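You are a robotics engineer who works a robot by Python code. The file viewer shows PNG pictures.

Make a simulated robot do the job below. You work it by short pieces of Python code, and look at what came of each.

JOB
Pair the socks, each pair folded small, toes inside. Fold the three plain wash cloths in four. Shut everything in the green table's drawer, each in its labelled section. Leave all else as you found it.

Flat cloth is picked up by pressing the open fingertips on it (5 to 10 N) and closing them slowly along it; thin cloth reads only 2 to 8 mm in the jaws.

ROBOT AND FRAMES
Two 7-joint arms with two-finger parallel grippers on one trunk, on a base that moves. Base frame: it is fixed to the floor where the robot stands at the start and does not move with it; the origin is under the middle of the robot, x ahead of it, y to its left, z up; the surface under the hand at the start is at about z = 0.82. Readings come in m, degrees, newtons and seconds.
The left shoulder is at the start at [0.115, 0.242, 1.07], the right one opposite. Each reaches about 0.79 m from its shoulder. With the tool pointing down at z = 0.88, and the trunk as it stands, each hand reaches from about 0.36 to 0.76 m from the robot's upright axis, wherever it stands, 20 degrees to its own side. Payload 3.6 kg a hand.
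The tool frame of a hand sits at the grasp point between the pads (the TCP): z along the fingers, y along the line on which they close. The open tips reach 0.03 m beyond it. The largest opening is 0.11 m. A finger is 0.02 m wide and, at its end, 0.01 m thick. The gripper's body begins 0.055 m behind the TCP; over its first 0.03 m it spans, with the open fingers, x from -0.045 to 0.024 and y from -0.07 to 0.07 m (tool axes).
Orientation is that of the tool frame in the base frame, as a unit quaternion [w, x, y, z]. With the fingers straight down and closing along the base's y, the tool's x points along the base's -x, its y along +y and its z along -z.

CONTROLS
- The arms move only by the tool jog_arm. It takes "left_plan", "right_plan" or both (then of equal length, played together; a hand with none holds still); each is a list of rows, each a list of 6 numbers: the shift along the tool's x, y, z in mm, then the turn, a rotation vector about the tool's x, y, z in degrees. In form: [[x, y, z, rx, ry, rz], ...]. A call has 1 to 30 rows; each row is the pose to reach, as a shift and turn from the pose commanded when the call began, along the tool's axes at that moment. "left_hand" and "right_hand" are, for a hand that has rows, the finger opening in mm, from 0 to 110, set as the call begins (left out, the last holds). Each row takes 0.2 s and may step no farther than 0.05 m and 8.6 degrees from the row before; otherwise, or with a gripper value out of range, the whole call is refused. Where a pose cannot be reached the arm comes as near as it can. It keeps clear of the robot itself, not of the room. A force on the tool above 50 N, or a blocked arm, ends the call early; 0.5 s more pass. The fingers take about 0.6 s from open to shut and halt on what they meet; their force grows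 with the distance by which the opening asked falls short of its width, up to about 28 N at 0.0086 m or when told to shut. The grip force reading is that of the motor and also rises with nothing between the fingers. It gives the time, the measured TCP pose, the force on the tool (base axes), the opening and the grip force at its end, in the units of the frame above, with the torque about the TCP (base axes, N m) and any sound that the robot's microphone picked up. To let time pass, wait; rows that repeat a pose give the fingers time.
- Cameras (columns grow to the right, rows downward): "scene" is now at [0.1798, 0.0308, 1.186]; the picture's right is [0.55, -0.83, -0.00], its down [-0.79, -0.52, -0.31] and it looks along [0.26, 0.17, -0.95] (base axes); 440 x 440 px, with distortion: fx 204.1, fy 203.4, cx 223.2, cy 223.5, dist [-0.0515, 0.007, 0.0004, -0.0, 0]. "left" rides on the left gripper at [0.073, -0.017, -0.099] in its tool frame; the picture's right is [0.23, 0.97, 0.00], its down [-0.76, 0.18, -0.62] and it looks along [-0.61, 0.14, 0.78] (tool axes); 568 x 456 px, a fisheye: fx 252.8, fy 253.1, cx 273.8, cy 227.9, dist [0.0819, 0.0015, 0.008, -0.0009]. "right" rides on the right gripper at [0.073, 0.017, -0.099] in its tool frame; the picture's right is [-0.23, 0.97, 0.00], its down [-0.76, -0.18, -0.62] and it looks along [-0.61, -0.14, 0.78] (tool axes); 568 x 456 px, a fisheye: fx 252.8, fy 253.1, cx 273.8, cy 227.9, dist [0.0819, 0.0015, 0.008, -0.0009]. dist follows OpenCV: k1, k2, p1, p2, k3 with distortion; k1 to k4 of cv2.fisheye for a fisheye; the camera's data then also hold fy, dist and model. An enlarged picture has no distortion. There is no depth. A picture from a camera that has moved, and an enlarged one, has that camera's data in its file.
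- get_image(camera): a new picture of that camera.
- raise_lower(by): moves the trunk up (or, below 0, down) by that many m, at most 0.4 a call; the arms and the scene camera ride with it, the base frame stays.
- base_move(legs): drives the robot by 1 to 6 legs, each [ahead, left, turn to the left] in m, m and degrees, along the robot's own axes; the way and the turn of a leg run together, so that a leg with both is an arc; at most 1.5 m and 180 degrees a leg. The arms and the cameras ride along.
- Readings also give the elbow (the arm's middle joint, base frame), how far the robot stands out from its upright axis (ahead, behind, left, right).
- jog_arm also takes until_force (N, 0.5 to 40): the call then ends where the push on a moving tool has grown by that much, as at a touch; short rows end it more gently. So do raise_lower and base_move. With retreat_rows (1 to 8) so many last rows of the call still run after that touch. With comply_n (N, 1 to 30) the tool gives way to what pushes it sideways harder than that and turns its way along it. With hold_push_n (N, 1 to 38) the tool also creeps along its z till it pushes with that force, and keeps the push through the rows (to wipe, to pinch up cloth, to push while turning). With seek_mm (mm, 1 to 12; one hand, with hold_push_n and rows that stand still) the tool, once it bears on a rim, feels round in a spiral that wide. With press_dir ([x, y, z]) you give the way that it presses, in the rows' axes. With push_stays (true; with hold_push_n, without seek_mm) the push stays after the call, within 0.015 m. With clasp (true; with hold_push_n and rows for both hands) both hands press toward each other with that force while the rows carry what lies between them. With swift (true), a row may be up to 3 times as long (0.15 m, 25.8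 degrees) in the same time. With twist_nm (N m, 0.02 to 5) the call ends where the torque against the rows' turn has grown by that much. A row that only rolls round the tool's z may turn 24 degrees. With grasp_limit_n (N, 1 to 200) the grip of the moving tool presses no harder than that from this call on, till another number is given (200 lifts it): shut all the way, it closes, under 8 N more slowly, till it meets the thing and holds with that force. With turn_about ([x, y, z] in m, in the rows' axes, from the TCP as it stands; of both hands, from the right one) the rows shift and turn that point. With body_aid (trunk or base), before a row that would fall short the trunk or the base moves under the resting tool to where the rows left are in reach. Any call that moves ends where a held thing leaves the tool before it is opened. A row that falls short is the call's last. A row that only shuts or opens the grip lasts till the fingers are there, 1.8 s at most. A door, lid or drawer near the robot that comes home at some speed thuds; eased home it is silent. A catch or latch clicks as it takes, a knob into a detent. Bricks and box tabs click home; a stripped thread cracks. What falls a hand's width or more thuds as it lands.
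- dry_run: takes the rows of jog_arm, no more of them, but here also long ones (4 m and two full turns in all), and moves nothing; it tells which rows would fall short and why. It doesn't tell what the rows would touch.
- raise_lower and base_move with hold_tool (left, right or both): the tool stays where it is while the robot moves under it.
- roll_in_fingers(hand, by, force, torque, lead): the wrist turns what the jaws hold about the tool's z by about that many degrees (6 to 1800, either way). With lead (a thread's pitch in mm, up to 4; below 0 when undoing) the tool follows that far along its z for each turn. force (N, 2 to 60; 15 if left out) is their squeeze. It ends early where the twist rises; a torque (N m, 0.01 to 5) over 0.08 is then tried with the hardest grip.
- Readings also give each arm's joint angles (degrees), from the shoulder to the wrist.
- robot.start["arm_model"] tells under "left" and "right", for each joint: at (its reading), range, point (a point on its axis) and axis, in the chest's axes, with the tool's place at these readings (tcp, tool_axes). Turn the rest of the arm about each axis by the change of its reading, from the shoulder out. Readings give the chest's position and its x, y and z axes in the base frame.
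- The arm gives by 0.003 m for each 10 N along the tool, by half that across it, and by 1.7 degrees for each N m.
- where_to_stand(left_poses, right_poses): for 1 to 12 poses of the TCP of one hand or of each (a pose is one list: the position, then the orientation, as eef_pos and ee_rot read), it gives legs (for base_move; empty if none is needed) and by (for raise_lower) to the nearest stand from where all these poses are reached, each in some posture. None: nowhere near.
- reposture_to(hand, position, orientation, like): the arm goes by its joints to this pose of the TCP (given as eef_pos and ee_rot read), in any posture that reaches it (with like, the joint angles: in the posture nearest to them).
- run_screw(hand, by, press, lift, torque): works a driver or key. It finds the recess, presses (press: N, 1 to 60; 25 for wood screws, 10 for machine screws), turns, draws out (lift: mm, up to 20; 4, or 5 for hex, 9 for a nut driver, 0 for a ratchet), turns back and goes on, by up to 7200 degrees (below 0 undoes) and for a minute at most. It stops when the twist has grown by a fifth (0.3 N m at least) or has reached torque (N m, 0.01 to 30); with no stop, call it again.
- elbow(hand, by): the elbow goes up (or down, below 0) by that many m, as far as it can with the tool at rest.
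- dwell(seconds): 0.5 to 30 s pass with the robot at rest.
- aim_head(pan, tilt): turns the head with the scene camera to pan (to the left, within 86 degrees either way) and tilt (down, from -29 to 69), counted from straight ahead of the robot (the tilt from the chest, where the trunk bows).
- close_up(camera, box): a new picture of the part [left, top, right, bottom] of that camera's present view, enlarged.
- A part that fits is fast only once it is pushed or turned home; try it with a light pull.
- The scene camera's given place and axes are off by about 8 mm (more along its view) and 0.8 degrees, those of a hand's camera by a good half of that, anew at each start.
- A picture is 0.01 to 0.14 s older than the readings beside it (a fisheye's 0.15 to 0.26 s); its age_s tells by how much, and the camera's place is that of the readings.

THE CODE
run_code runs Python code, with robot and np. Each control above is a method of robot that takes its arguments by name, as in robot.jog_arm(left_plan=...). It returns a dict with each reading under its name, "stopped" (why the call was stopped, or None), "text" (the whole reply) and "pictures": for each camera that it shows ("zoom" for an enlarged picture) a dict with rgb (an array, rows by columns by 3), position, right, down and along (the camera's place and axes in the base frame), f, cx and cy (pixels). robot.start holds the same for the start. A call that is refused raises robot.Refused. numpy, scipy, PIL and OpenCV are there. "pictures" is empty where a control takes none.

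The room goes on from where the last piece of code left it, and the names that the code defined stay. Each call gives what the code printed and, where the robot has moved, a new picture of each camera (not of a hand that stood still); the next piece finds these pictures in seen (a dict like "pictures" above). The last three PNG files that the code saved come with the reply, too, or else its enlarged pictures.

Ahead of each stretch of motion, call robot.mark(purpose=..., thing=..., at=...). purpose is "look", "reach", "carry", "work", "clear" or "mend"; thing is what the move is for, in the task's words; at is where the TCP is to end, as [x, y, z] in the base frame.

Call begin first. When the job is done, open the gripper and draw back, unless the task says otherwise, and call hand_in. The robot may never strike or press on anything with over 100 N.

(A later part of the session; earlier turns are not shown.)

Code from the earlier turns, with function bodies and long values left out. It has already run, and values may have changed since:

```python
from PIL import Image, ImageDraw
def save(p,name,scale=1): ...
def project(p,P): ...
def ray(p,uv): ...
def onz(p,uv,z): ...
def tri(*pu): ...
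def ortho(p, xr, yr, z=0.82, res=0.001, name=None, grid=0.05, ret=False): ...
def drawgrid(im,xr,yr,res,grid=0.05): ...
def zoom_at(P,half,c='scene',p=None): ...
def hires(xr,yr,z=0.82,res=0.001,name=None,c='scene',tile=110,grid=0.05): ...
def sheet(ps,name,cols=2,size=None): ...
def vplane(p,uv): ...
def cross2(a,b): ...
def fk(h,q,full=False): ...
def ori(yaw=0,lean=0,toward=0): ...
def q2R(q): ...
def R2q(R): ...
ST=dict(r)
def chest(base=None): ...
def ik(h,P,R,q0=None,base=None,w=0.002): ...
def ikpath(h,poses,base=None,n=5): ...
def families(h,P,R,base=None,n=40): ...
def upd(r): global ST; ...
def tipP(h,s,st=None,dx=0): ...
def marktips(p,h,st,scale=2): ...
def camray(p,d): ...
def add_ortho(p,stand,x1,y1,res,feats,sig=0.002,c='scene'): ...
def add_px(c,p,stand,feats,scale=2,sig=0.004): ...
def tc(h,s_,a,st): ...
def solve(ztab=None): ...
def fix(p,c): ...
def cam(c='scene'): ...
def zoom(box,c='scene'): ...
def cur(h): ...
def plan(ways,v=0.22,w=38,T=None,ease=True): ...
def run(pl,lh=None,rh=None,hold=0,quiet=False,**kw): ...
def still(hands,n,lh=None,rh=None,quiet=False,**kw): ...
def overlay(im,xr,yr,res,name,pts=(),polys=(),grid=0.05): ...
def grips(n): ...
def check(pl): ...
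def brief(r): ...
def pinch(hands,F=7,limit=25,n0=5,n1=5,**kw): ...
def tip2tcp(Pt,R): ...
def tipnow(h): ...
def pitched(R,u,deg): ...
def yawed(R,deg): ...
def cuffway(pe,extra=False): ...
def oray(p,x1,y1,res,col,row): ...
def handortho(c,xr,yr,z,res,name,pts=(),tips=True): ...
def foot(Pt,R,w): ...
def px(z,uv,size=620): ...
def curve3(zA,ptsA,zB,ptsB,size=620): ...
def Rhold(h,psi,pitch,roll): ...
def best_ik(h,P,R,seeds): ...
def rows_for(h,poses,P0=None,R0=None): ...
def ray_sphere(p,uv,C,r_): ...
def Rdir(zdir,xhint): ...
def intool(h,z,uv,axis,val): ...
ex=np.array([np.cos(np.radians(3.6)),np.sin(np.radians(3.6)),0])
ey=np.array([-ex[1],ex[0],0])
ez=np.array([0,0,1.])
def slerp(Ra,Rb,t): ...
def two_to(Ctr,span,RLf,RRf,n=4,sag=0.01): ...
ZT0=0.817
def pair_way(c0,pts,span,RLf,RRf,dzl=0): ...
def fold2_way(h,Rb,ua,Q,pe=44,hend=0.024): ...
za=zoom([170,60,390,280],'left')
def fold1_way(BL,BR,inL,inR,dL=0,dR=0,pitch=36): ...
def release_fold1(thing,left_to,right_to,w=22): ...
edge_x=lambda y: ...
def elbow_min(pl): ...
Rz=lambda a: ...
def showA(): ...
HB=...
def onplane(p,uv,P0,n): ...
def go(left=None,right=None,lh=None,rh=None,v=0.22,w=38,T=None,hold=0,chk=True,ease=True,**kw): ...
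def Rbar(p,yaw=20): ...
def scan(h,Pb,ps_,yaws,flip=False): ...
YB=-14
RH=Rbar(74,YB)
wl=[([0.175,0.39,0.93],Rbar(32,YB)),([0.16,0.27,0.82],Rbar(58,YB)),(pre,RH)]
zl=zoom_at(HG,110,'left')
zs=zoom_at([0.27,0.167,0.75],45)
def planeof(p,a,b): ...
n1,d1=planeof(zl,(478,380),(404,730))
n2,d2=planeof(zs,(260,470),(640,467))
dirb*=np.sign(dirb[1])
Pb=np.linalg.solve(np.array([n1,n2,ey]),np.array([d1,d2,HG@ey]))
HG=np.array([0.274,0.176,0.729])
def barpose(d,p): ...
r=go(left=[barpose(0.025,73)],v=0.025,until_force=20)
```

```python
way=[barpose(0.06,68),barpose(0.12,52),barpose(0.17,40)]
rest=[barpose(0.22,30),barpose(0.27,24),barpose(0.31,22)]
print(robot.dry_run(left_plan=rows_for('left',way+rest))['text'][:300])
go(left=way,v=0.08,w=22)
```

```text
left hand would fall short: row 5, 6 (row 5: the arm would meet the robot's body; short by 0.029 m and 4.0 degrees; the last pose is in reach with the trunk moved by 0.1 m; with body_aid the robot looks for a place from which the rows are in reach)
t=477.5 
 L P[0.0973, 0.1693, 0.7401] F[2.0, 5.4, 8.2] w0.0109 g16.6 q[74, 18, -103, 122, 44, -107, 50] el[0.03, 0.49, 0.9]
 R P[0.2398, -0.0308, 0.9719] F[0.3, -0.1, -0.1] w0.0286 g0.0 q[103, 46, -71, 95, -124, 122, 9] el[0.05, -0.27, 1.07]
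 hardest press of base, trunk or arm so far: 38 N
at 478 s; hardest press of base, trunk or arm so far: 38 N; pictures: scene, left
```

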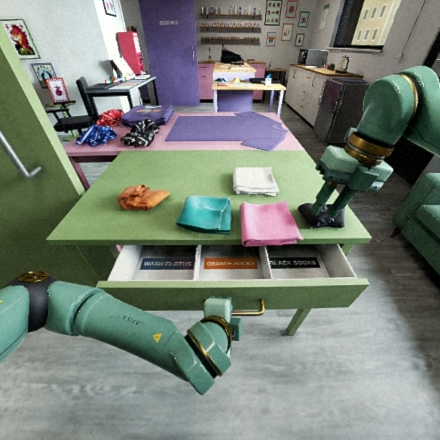

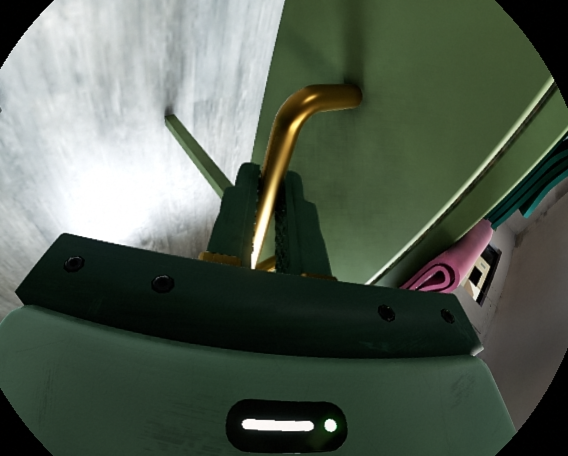

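```python
zs=zoom([100,170,380,450]);Image.fromarray(zs['rgb'].astype(np.uint8)).resize((1320,1320)).save('c.png')
za=zoom([100,220,220,340]);Image.fromarray(za['rgb'].astype(np.uint8)).resize((880,880)).save('a.png')
zb=zoom([240,210,380,350]);Image.fromarray(zb['rgb'].astype(np.uint8)).resize((880,880)).save('b.png')
```

```text
Traceback (most recent call last):
  File "code223", line 2, in <module>
    zs=zoom([100,170,380,450]);Image.fromarray(zs['rgb'].astype(np.uint8)).resize((1320,1320)).save('c.png')
  File "code16", line 7, in zoom
    def zoom(box,c='scene'): return fix(robot.close_up(camera=c,box=[int(round(b)) for b in box])['pictures']['zoom'],c)
                                        ~~~~~~~~~~~~~~^^^^^^^^^^^^^^^^^^^^^^^^^^^^^^^^^^^^^^^^^^^
Refused: 450 is not a number from 0 to 440
at 478 s; hardest press of base, trunk or arm so far: 38 N; pictures: none, as the robot has not moved
```

```python
zs=zoom([95,150,375,430]);Image.fromarray(zs['rgb'].astype(np.uint8)).resize((1320,1320)).save('c.png')
za=zoom([95,210,225,340]);Image.fromarray(za['rgb'].astype(np.uint8)).resize((880,880)).save('a.png')
zb=zoom([240,205,380,345]);Image.fromarray(zb['rgb'].astype(np.uint8)).resize((880,880)).save('b.png')
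```

```text
at 478 s; hardest press of base, trunk or arm so far: 38 N; pictures: c.png, a.png, b.png
```

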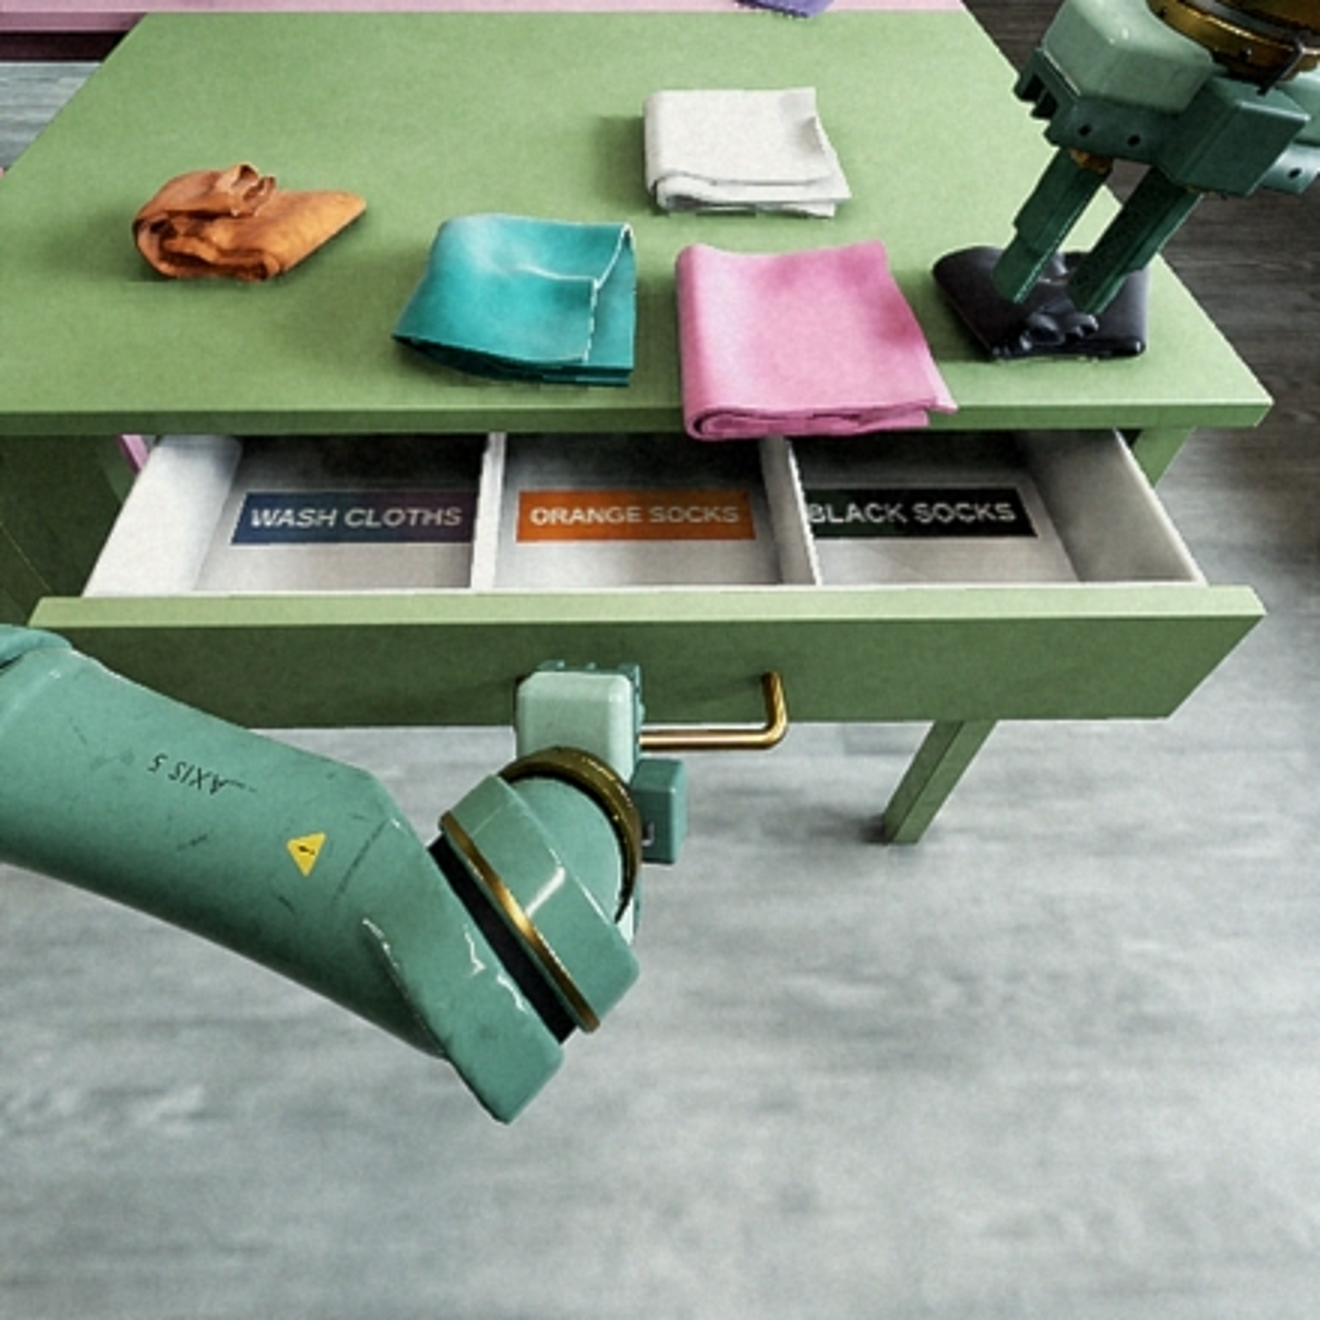

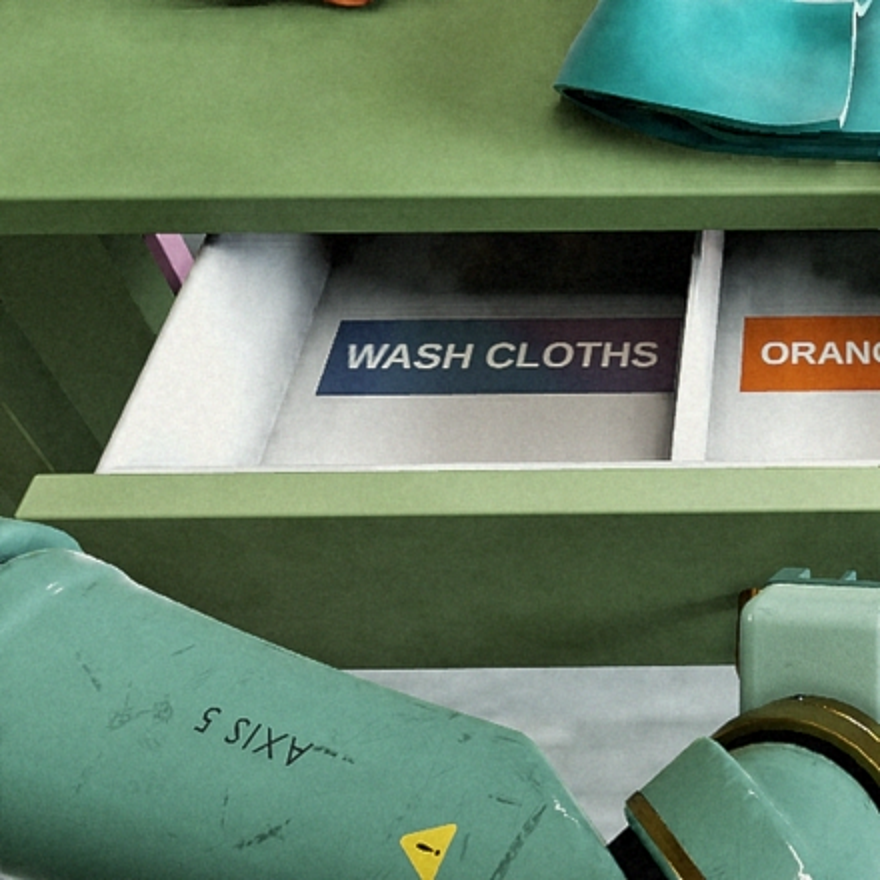

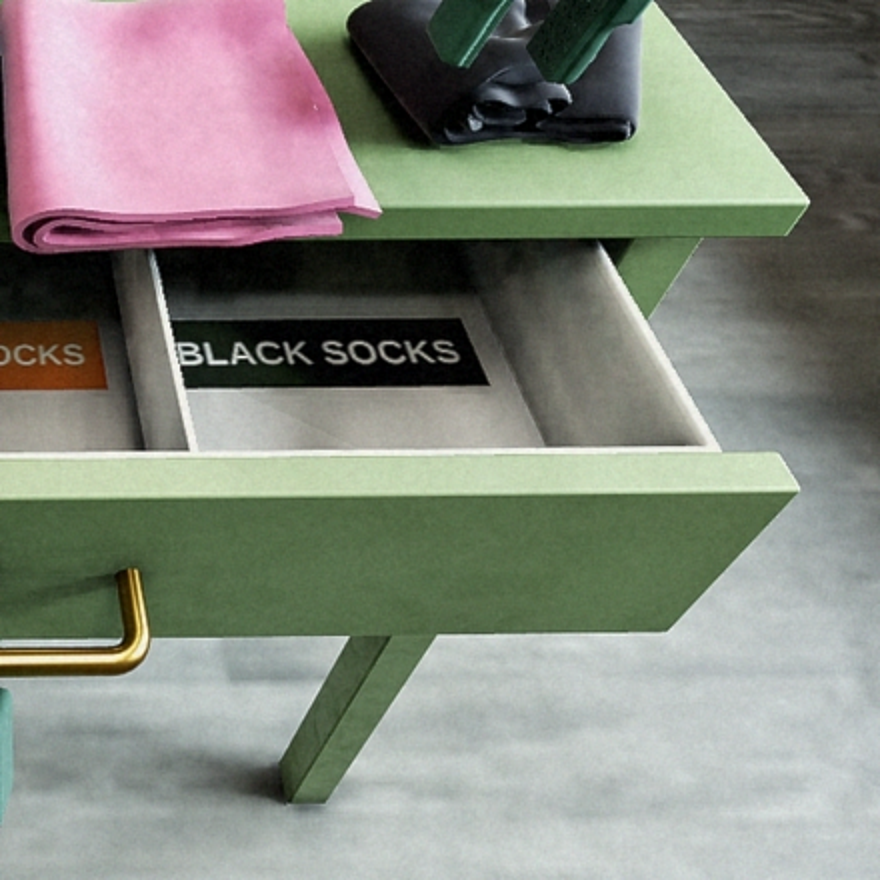

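```python
pr=cam('right');Image.fromarray(pr['rgb'].astype(np.uint8)).resize((1136,912)).save('a.png')
zr=zoom([200,0,500,300],'right');Image.fromarray(zr['rgb'].astype(np.uint8)).resize((880,880)).save('c.png')
```

```text
at 478 s; hardest press of base, trunk or arm so far: 38 N; pictures: a.png, c.png
```

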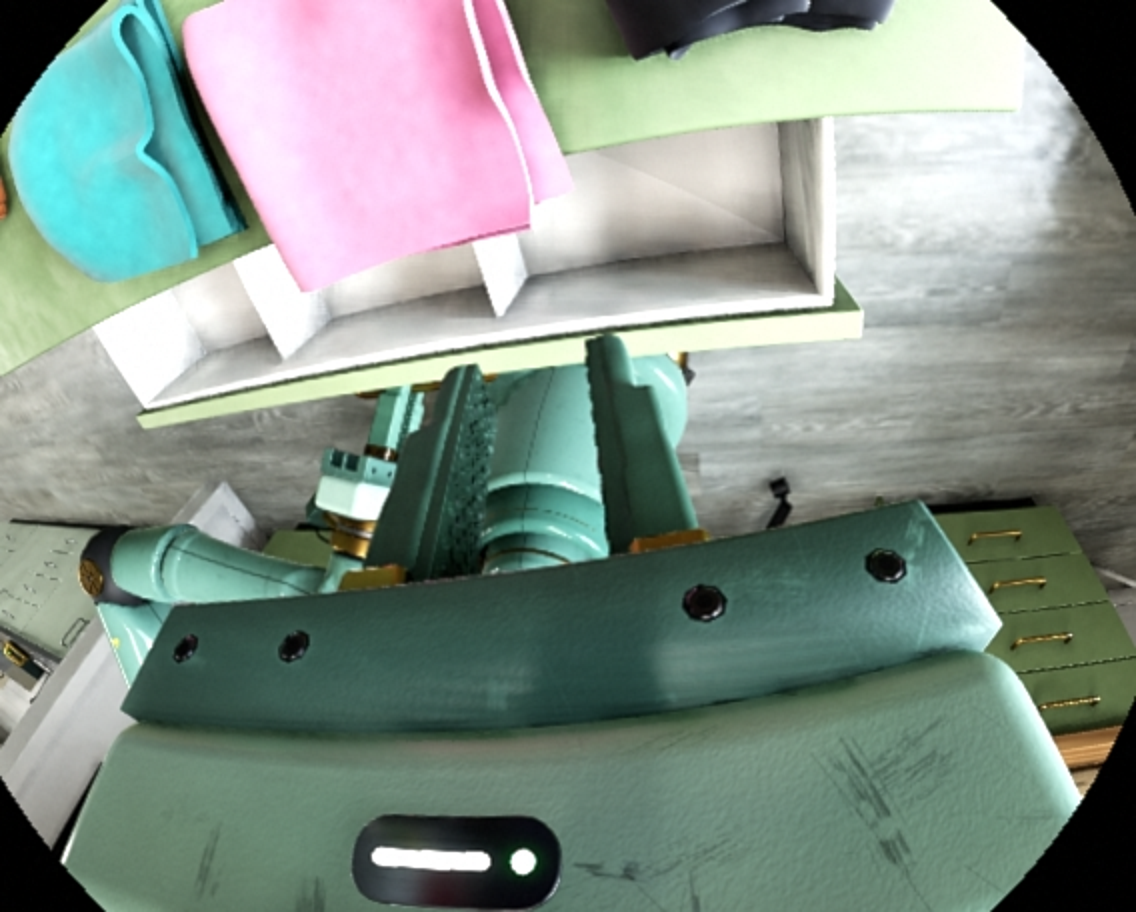

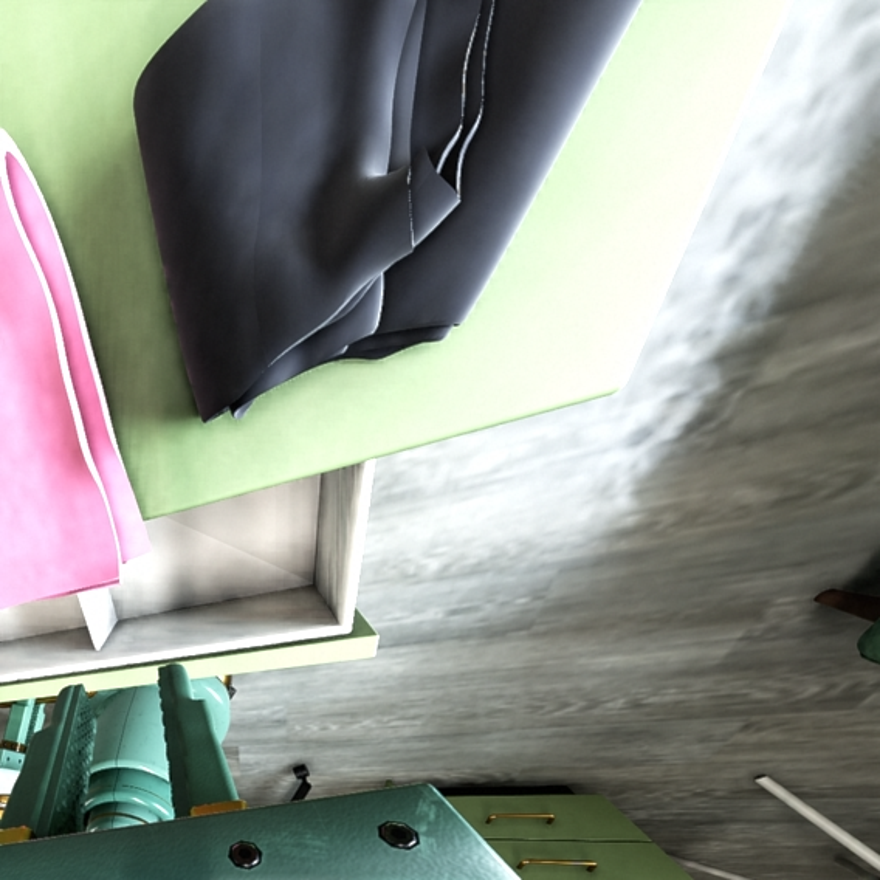

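```python
O=np.array([0.2702,0.1806,0]);T2=lambda P:np.round([(np.array(P)-O)@ex,(np.array(P)-O)@ey,P[2]],4)
W=lambda a,b,z:O+ex*a+ey*b+ez*z
X,e=tri((zb,px(zb,(798,490),880)),(zr,px(zr,(376,655),880)));print('panel top right',T2(X),np.round(e,4))
Xw,e=tri((zb,px(zb,(703,446),880)),(zr,px(zr,(338,624),880)));print('inner top right',T2(Xw),np.round(e,4))
X,e=tri((zb,px(zb,(193,450),880)),(zr,px(zr,(98,650),880)));print('div2 top',T2(X),np.round(e,4))
X,e=tri((za,px(za,(674,460),880)),(pr,(286/2,358/2)));print('div1 top',T2(X),np.round(e,4))
X,e=tri((za,px(za,(105,467),880)),(pr,(150/2,403/2)));print('left top',T2(X),np.round(e,4))
for nm,p,uv in[('floor R',zr,px(zr,(314,585),880)),('floor d2',zr,px(zr,(118,620),880)),('floor d1',pr,(165,159)),('floor L',pr,(102.5,177.5))]:
    print(nm,T2(onplane(p,uv,Xw,ex)))
print('head floor line L',[T2(onplane(za,px(za,uv,880),W(0,0.285,0),ey)) for uv in[(262,463),(330,262)]])
print('bar',T2(HG-ex*0.17))
```

```text
panel top right [-0.1221 -0.3439  0.7834] [0.0013 0.0013]
inner top right [-0.0975 -0.3193  0.7768] [0.0031 0.0031]
div2 top [-0.0913 -0.1174  0.7635] [0.0023 0.0023]
div1 top [-0.0918  0.0815  0.7631] [0.0019 0.0019]
left top [-0.0996  0.2917  0.7775] [0.0007 0.0007]
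floor R [-0.0975 -0.3168  0.674 ]
floor d2 [-0.0975 -0.1151  0.6727]
floor d1 [-0.0975  0.096   0.672 ]
floor L [-0.0975  0.2941  0.6821]
head floor line L [array([-0.0349,  0.285 ,  0.675 ]), array([0.0797, 0.285 , 0.6809])]
bar [-0.1665 -0.0048  0.729 ]
at 478 s; hardest press of base, trunk or arm so far: 38 N; pictures: none, as the robot has not moved
```

```python
def barpose2(d,p,yb):
    R=Rbar(p,yb);return (HG-ex*d-R[:,2]*0.011,R)
for end in[(0.29,12,-7),(0.29,14,-12),(0.30,11,-6),(0.31,10,-5),(0.32,10,-5)]:
    rest=[barpose2(0.21,27,-12),barpose2(0.25,17,-9),barpose2(*end)]
    print(end,robot.dry_run(left_plan=rows_for('left',rest))['text'][:200])
ikpath('left',rest)
```

```text
(0.29, 12, -7) left hand would fall short: row 3 (row 3: the arm would meet the robot's body; short by 0.007 m and 1.0 degrees; the last pose is in reach with the trunk moved by 0.05 m; with body_aid the robot looks
(0.29, 14, -12) left hand would fall short: row 3 (row 3: the arm would meet the robot's body; short by 0.014 m and 1.0 degrees; the last pose is in reach with the trunk moved by 0.05 m; with body_aid the robot looks
(0.3, 11, -6) left hand would fall short: row 3 (row 3: the arm would meet the robot's body; short by 0.018 m and 3.0 degrees; the last pose is in reach with the trunk moved by 0.05 m; with body_aid the robot looks
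(0.31, 10, -5) left hand would fall short: row 3 (row 3: the arm would meet the robot's body; short by 0.029 m and 4.0 degrees; the last pose is in reach with the trunk moved by 0.05 m; with body_aid the robot looks
(0.32, 10, -5) left hand would fall short: row 3 (row 3: the arm would meet the robot's body; short by 0.042 m and 5.0 degrees; the last pose is in reach with the trunk moved by 0.1 m; with body_aid the robot looks 
left [0.059 0.165 0.739] err 0.000 0.0 q [  73.   16.  -99.  124.   61. -110.   52.] elbow [0.03 0.48 0.9 ]
left [0.021 0.162 0.739] err 0.000 0.0 q [  74.   14.  -98.  125.   75. -115.   58.] elbow [0.04 0.47 0.91]
left [-0.047  0.157  0.74 ] err 0.000 0.0 q [  75.    7. -102.  129.   87. -122.   74.] elbow [0.04 0.43 0.91]
at 478 s; hardest press of base, trunk or arm so far: 38 N; pictures: scene
```

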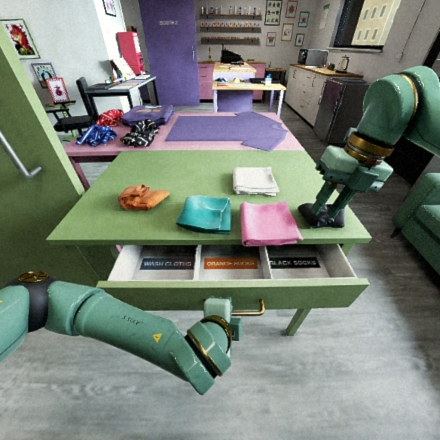

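```python
rest=[barpose2(0.21,27,-12),barpose2(0.25,17,-9),barpose2(0.281,12,-7)]
r=go(left=rest,v=0.04,w=15,until_force=18)
DRX=0.03
print(r['stopped'],T2(cur('left')[0]+cur('left')[1][:,2]*0.011))
```

```text
t=482.3 
 L P[-0.0086, 0.1609, 0.7394] F[2.5, 6.8, 4.5] w0.0111 g17.4 q[75, 11, -99, 126, 83, -118, 63] el[0.04, 0.46, 0.91]
 R P[0.24, -0.0307, 0.9719] F[0.2, 0.0, 0.0] w0.0286 g0.0 q[103, 46, -71, 95, -124, 122, 9] el[0.05, -0.27, 1.07]
 hardest press of base, trunk or arm so far: 38 N
None [-0.2773 -0.0034  0.7287]
at 482 s; hardest press of base, trunk or arm so far: 38 N; pictures: scene, left
```

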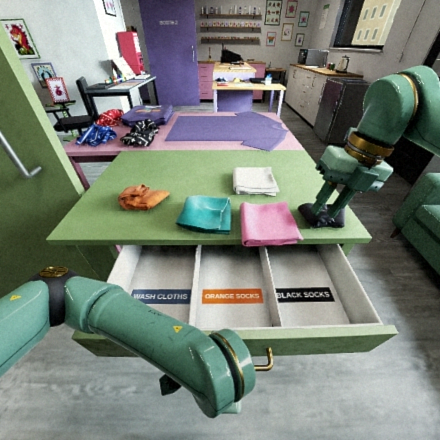

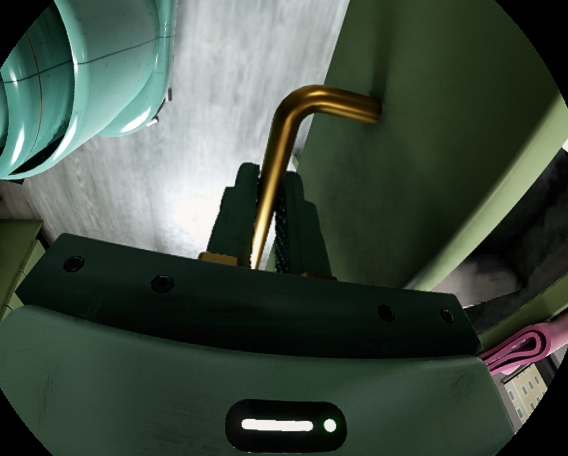

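```python
zs=zoom([225,185,325,285]);Image.fromarray(zs['rgb'].astype(np.uint8)).resize((880,880)).save('c.png')
pr=cam('right')
for nm,uv,z_ in[('pink NL',(305/2,290/2),0.828),('pink N mid',(420/2,248/2),0.826),('pink NR',(532/2,226/2),0.826),('edge',(270/2,243/2),ZT0),('edge',(570/2,152/2),ZT0),('FL',(190/2,18/2),0.84)]:
    print(nm,T2(onz(pr,uv,z_)[0]))
Rg=Rbar(54,-6)
Tp=W(0.004,-0.113,0.835)
P0,R0=cur('left')
wl=[(P0+np.array([-0.001,0,0.03]),R0),(P0+np.array([0.02,-0.005,0.095]),Rbar(14,-7)),(tip2tcp(W(-0.15,-0.06,0.85),Rbar(30,-6)),Rbar(30,-6)),(tip2tcp(Tp-ex*0.055+ez*0.004,Rg),Rg)]
ikpath('left',wl+[(tip2tcp(Tp,Rg),Rg)]);print(check(plan({'left':wl+[(tip2tcp(Tp,Rg),Rg)]})))
```

```text
pink NL [-0.0272 -0.0345  0.828 ]
pink N mid [-0.0225 -0.1158  0.826 ]
pink NR [-0.0244 -0.1761  0.826 ]
edge [ 0.0044 -0.0148  0.817 ]
edge [ 0.0042 -0.1997  0.817 ]
FL [ 0.1269 -0.0468  0.84  ]
left [-0.01   0.161  0.769] err 0.000 0.0 q [  79.   10.  -97.  129.   90. -120.   68.] elbow [0.05 0.45 0.93]
left [0.011 0.156 0.834] err 0.000 0.0 q [  90.    8.  -91.  130.  103. -122.   71.] elbow [0.08 0.44 0.99]
left [0.109 0.113 0.876] err 0.000 0.0 q [  95.    2.  -88.  115.   95. -126.   62.] elbow [0.08 0.41 1.01]
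left [0.202 0.066 0.857] err 0.000 0.0 q [  93.   -6.  -98.   97.   61. -114.   51.] elbow [0.08 0.36 1.  ]
left [0.257 0.07  0.853] err 0.000 0.0 q [  94.   -6.  -98.   87.   56. -100.   40.] elbow [0.08 0.37 1.01]
True
at 482 s; hardest press of base, trunk or arm so far: 38 N; pictures: scene, c.png
```

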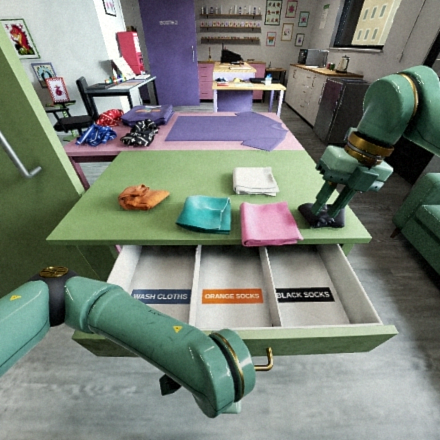

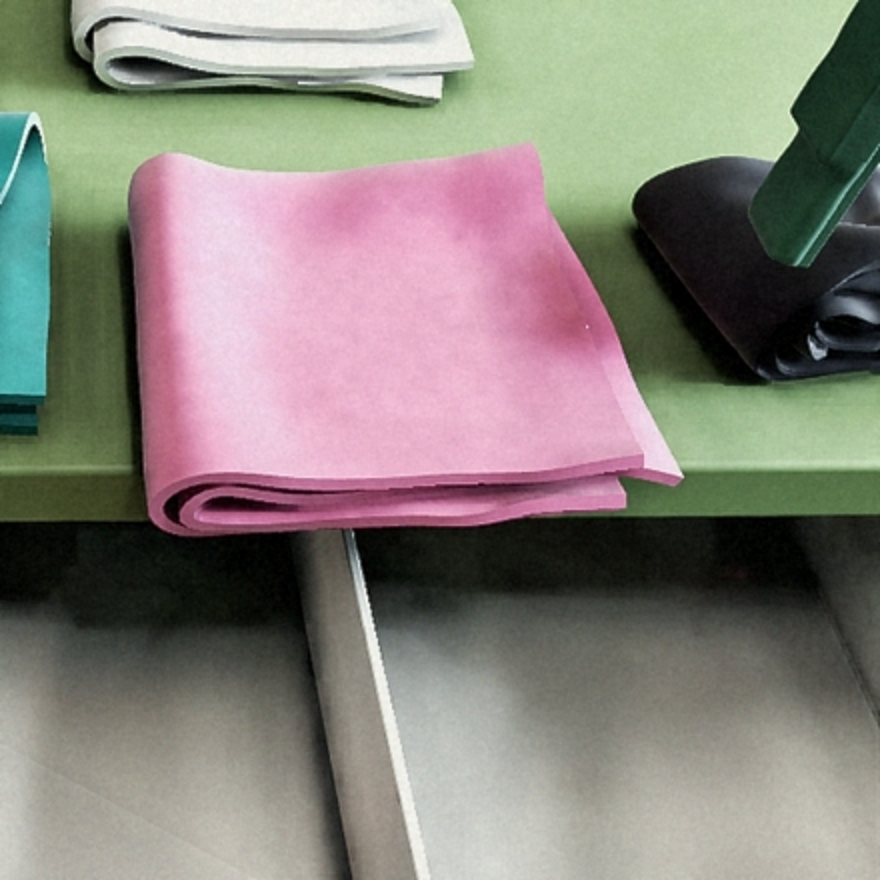

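```python
Rs=ori(-266.4)
wr=[([0.26,-0.06,0.972],ori(-195,6,90)),([0.30,-0.09,0.965],ori(-222,4,60)),([0.34,-0.11,0.95],ori(-248,4,20)),([0.36,-0.11,0.935],ori(-266.4,4,0))]
ikpath('right',wr+[([0.375,-0.105,0.85],Rs)])
print(robot.dry_run(right_plan=rows_for('right',wr+[([0.375,-0.105,0.85],Rs)]))['text'][:300])
robot.mark(purpose='clear',thing="green table's drawer handle",at=list(wl[1][0]))
still(['left'],1,lh=21,quiet=True)
go(left=wl[:1],v=0.1,quiet=True,ease=False)
robot.mark(purpose='reach',thing='pink wash cloth, near edge',at=list(tip2tcp(Tp,Rg)))
go(left=wl[1:2],v=0.15,quiet=True,ease=False)
go(left=wl[2:],right=wr[1::2],lh=58,rh=110,v=0.18,w=42)
```

```text
right [ 0.26  -0.06   0.972] err 0.000 0.0 q [ 106.   46.  -75.   90. -130.  127.   18.] elbow [ 0.05 -0.26  1.08]
right [ 0.3   -0.09   0.965] err 0.000 0.0 q [ 105.   43.  -74.   79. -137.  127.   36.] elbow [ 0.06 -0.25  1.08]
right [ 0.34 -0.11  0.95] err 0.000 0.0 q [ 103.   38.  -72.   67. -143.  126.   54.] elbow [ 0.07 -0.23  1.07]
right [ 0.36  -0.11   0.935] err 0.000 0.0 q [ 101.   34.  -70.   60. -148.  125.   69.] elbow [ 0.08 -0.21  1.06]
right [ 0.375 -0.105  0.85 ] err 0.000 0.0 q [  94.   27.  -69.   46. -147.  116.   67.] elbow [ 0.09 -0.17  1.03]
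every row is in reach
t=489.9 
 L P[0.2022, 0.0659, 0.8561] F[-0.1, 0.0, -0.5] w0.0580 g0.1 q[118, -15, -119, 97, 72, -93, 64] el[0.07, 0.32, 1.12]
 R P[0.3599, -0.1102, 0.9348] F[0.5, 0.1, -0.5] w0.1100 g0.0 q[103, 35, -73, 60, -144, 122, 70] el[0.08, -0.21, 1.07]
 hardest press of base, trunk or arm so far: 38 N
at 490 s; hardest press of base, trunk or arm so far: 38 N; pictures: scene, right, left
```

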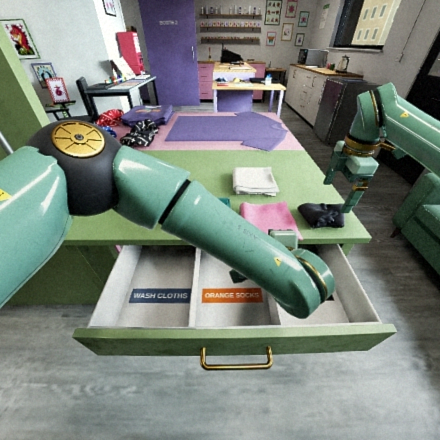

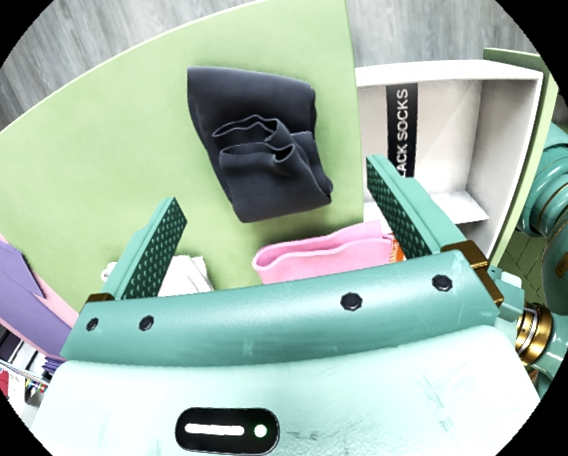

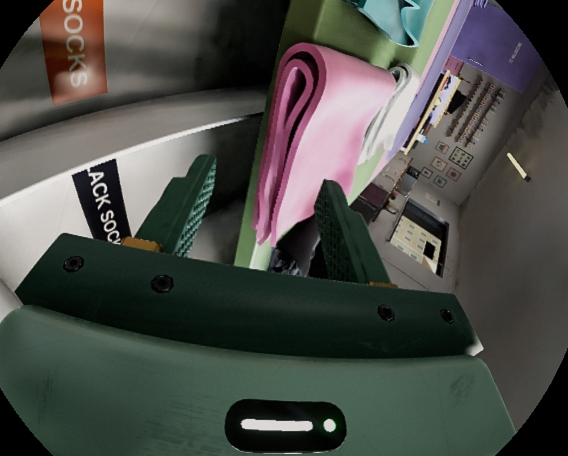

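```python
zl=zoom([150,60,430,340],'left');I=Image.fromarray(zl['rgb'].astype(np.uint8)).resize((880,880));D=ImageDraw.Draw(I)
for pl in foot(Tp,Rg,0.058):
    q=project(zl,np.array(pl))*880/568;D.line([tuple(x) for x in list(q)+[q[0]]],fill=(255,0,0),width=2)
q=project(zl,np.array([W(0,b,ZT0) for b in np.linspace(0.05,-0.25,10)]))*880/568;D.line([tuple(x) for x in q],fill=(0,0,255),width=1)
I.save('a.png')
xr,yr=(0.28,0.48),(-0.24,0.02)
im=hires(xr,yr,0.828,0.0003,c='right',tile=170);im=(255*(im/255.)**0.6).astype(np.uint8)
overlay(im,xr,yr,0.0003,'b.png',grid=0.02)
zs=zoom_at([0.37,-0.11,0.83],32);g=(255*(zs['rgb']/255.)**0.6).astype(np.uint8);Image.fromarray(g).resize((880,880)).save('c.png')
```

```text
at 490 s; hardest press of base, trunk or arm so far: 38 N; pictures: a.png, b.png, c.png
```

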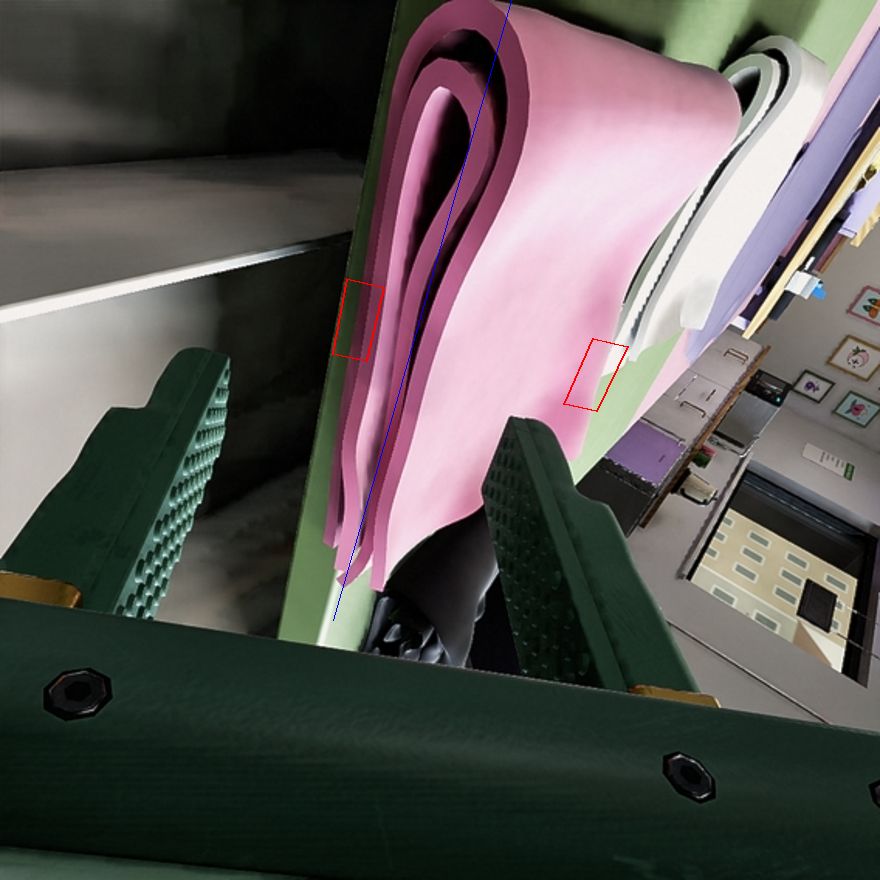

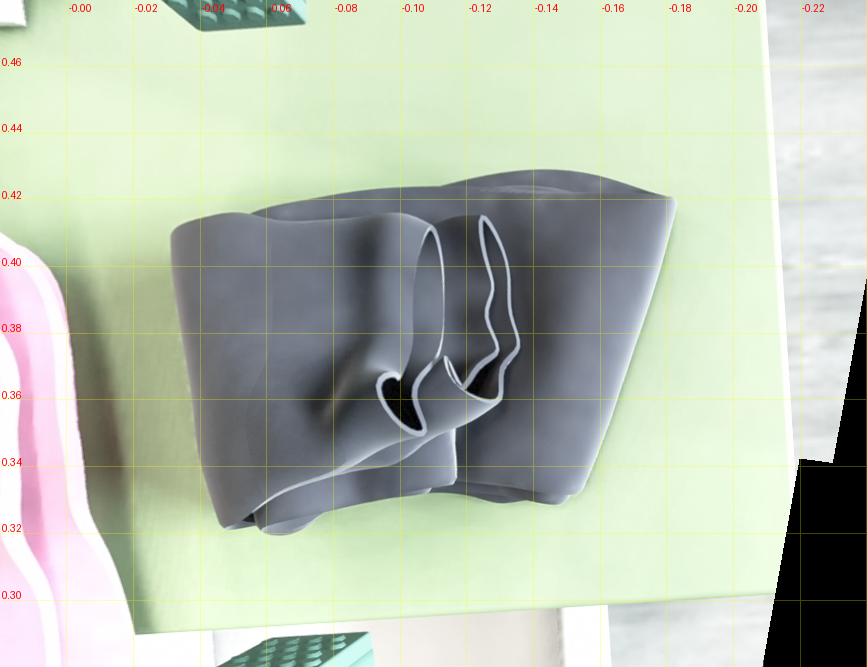

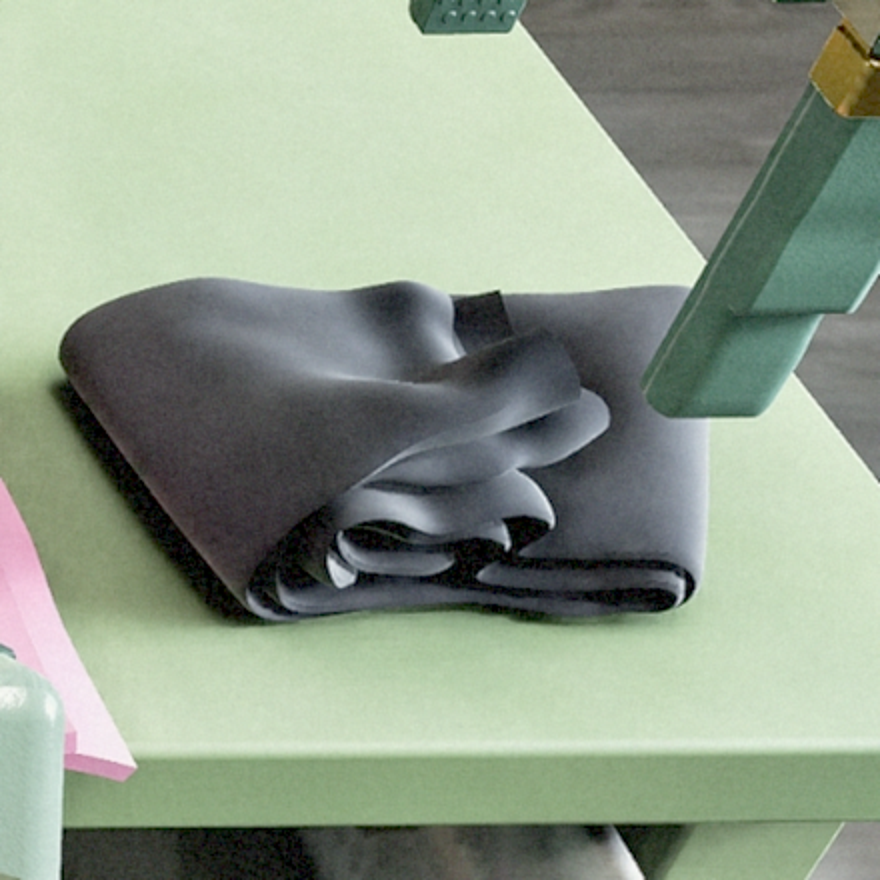

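```python
print(T2(onplane(zl,px(zl,(361,330),880),W(-0.024,0,0),ex)),T2(onplane(zl,px(zl,(440,335),880),W(-0.022,0,0),ex)),'table underside edge',T2(onplane(zl,px(zl,(337,330),880),W(0,0,0),ex)))
go(left=[(tip2tcp(Tp,Rg),Rg)],v=0.08,quiet=True)
print(ST['left_force'])
robot.mark(purpose='work',thing='pink wash cloth, grip the edge',at=list(cur('left')[0]))
still(['left'],3,lh=0,grasp_limit_n=22)
zl=zoom([150,60,430,340],'left');Image.fromarray(zl['rgb'].astype(np.uint8)).resize((880,880)).save('a.png')
```

```text
[-0.024  -0.1097  0.8144] [-0.022  -0.1013  0.8348] table underside edge [-0.     -0.1284  0.7902]
[-0.1, -0.2, 0.0]
t=493.5 
 L P[0.2572, 0.0687, 0.8528] F[0.0, -0.1, -0.3] w0.0118 g21.5 q[112, -12, -117, 87, 66, -87, 52] el[0.08, 0.34, 1.09]
 R P[0.3597, -0.11, 0.9349] F[0.5, 0.2, -0.4] w0.1100 g0.0 q[103, 35, -73, 60, -144, 123, 70] el[0.08, -0.21, 1.07]
 hardest press of base, trunk or arm so far: 38 N
at 494 s; hardest press of base, trunk or arm so far: 38 N; pictures: scene, left, a.png
```

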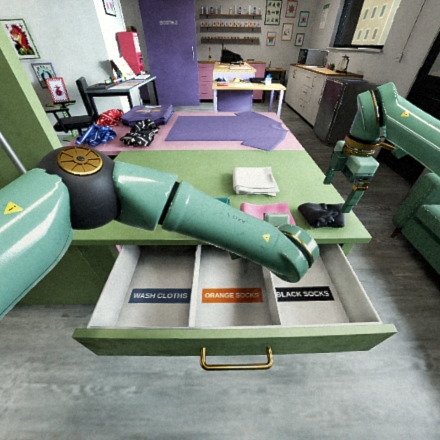

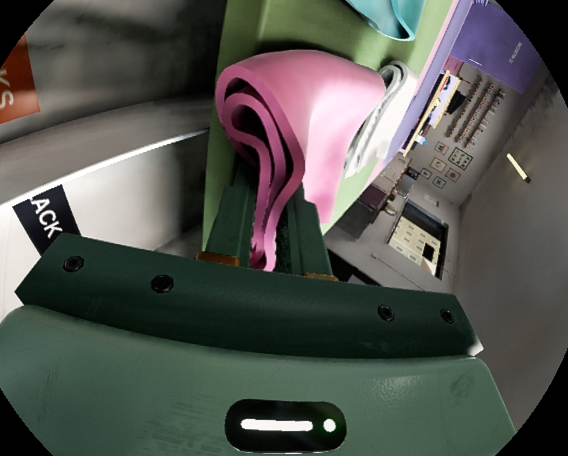

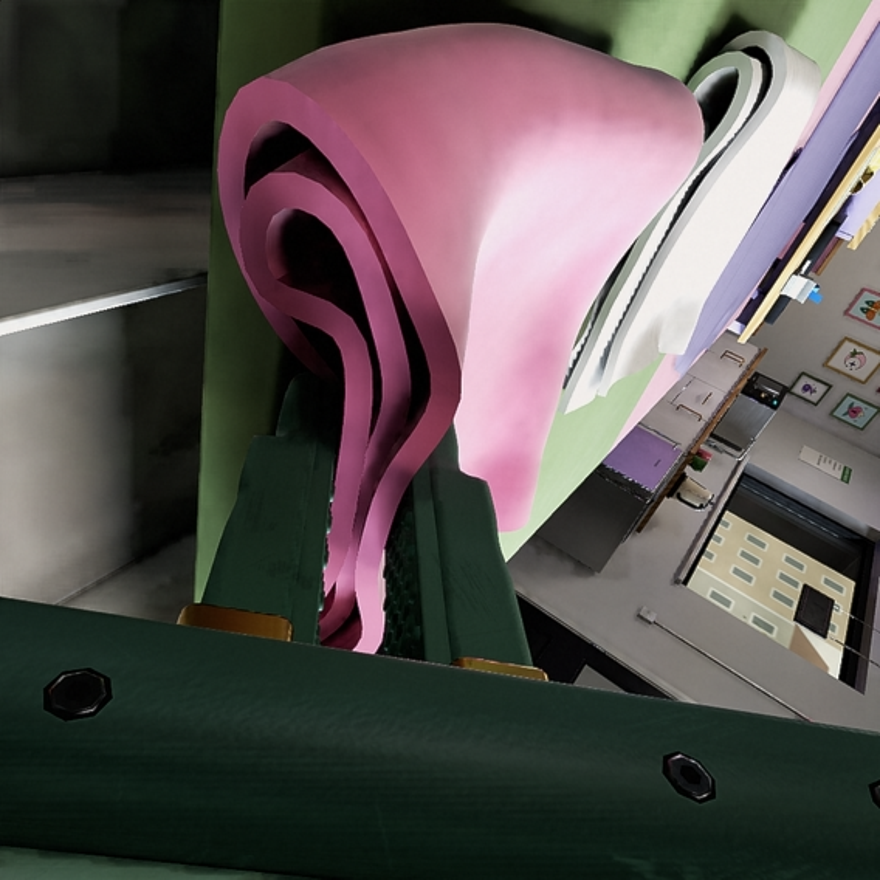

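```python
Ra=Rbar(50,-6);Rb=Rbar(42,-5);Rc=Rbar(32,-4)
wl=[(tip2tcp(W(0.002,-0.112,0.885),Rg),Rg),(tip2tcp(W(-0.025,-0.095,0.945),Ra),Ra),(tip2tcp(W(-0.07,0.04,0.955),Rb),Rb),(tip2tcp(W(-0.085,0.187,0.925),Rc),Rc)]
robot.mark(purpose='carry',thing='pink wash cloth',at=list(tip2tcp(W(-0.135,0.189,0.703),Rbar(4,0))))
go(left=wl,v=0.15)
```

```text
t=497.2 
 L P[0.1592, 0.364, 0.952] F[0.1, -0.3, -0.4] w0.0115 g20.4 q[130, 50, -108, 134, 96, -87, 22] el[-0.03, 0.64, 1.16]
 R P[0.3597, -0.11, 0.9349] F[0.3, 0.1, -0.5] w0.1100 g0.2 q[103, 35, -73, 60, -144, 123, 70] el[0.08, -0.21, 1.07]
 hardest press of base, trunk or arm so far: 38 N
at 497 s; hardest press of base, trunk or arm so far: 38 N; pictures: scene, left
```

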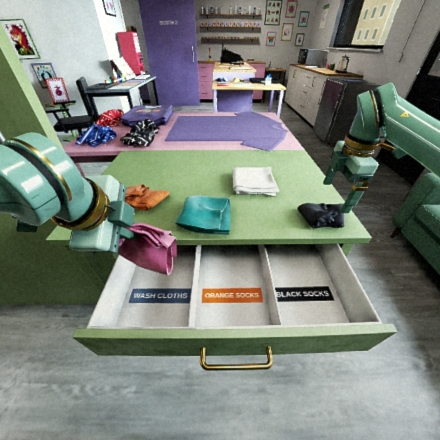

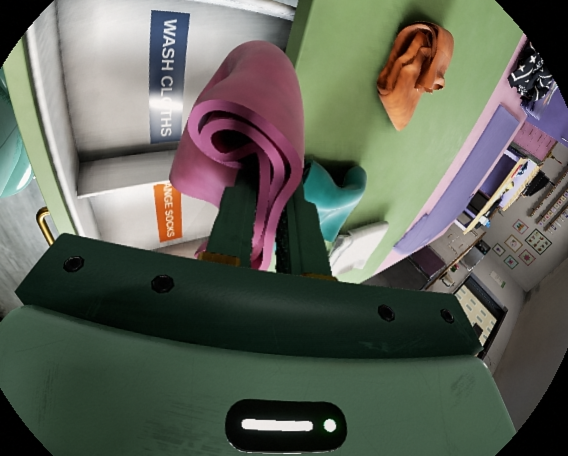

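```python
zs=zoom([60,150,260,350]);Image.fromarray(zs['rgb'].astype(np.uint8)).resize((880,880)).save('c.png')
pl_=cam('left');Image.fromarray(pl_['rgb'].astype(np.uint8)).resize((1136,912)).save('a.png')
```

```text
at 498 s; hardest press of base, trunk or arm so far: 38 N; pictures: c.png, a.png
```

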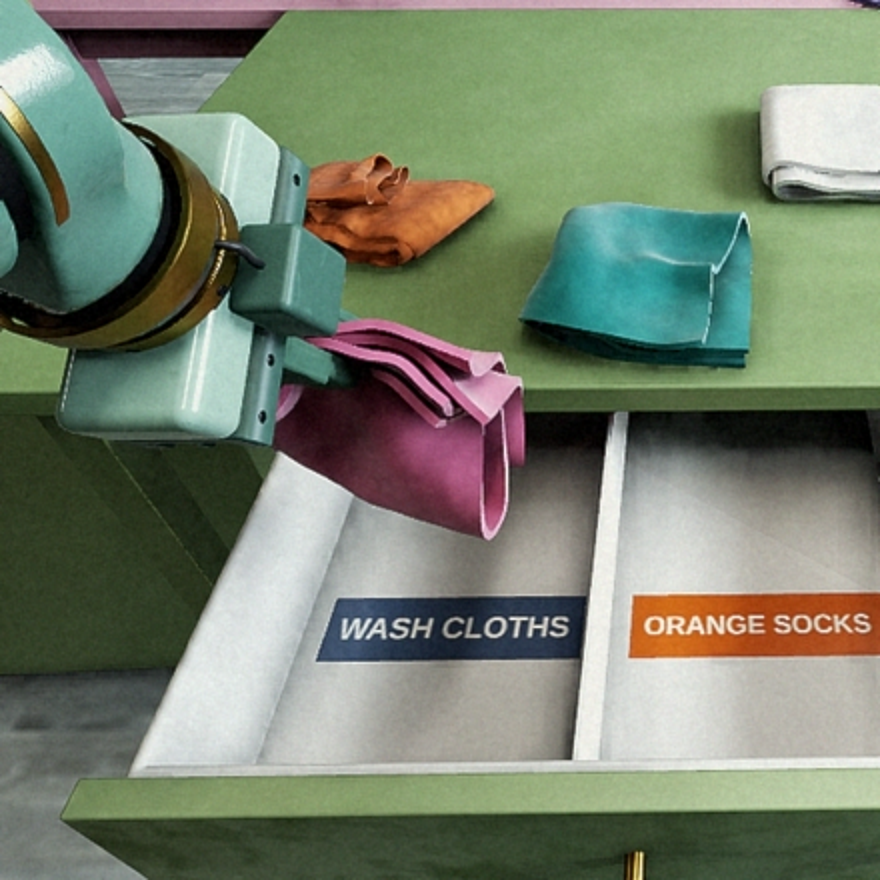

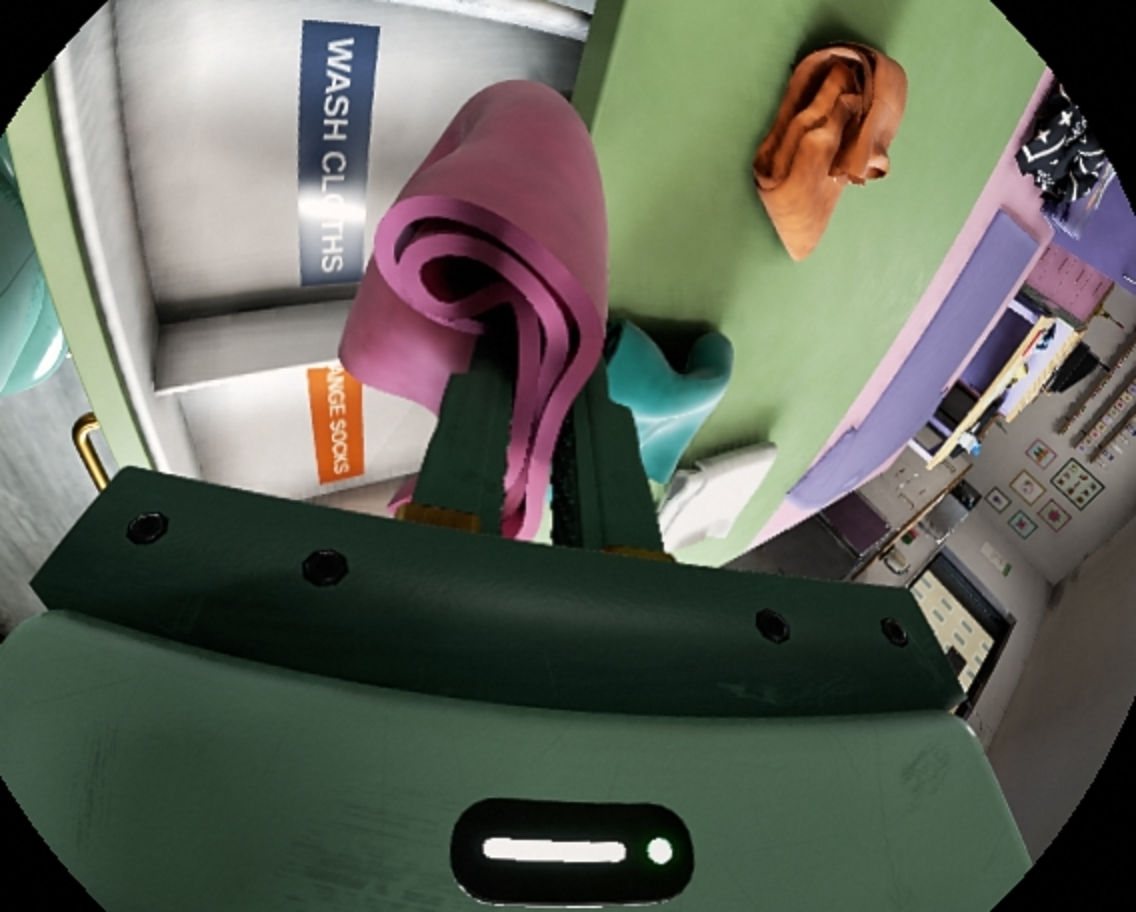

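```python
X,e=tri((zs,px(zs,(487,538),880)),(pl_,(343/2,360/2)));print('base FE',T2(X),np.round(e,4))
X,e=tri((zs,px(zs,(520,464),880)),(pl_,(440/2,412/2)));print('upper FE?',T2(X),np.round(e,4))
print('upper FE on b=0.115',T2(onplane(zs,px(zs,(520,464),880),W(0,0.112,0),ey)))
print('spine F on b=0.255',T2(onplane(pl_,(515/2,84/2),W(0,0.255,0),ey)))
print(T2(tipnow('left')))
for nm,uv in[('left wall floor',(330/2,3/2)),('div floor',(250/2,300/2)),('front floor',(140/2,200/2))]: print(nm,T2(onz(pl_,uv,0.675)[0]))
```

```text
base FE [-0.1172  0.1307  0.8285] [0.0008 0.0008]
upper FE? [-0.0826  0.1142  0.8532] [0.0052 0.0052]
upper FE on b=0.115 [-0.0961  0.112   0.8623]
spine F on b=0.255 [-0.0911  0.255   0.8999]
[-0.0836  0.1879  0.9265]
left wall floor [-0.0989  0.2741  0.675 ]
div floor [-0.1515  0.0866  0.675 ]
front floor [-0.2114  0.1643  0.675 ]
at 498 s; hardest press of base, trunk or arm so far: 38 N; pictures: none, as the robot has not moved
```

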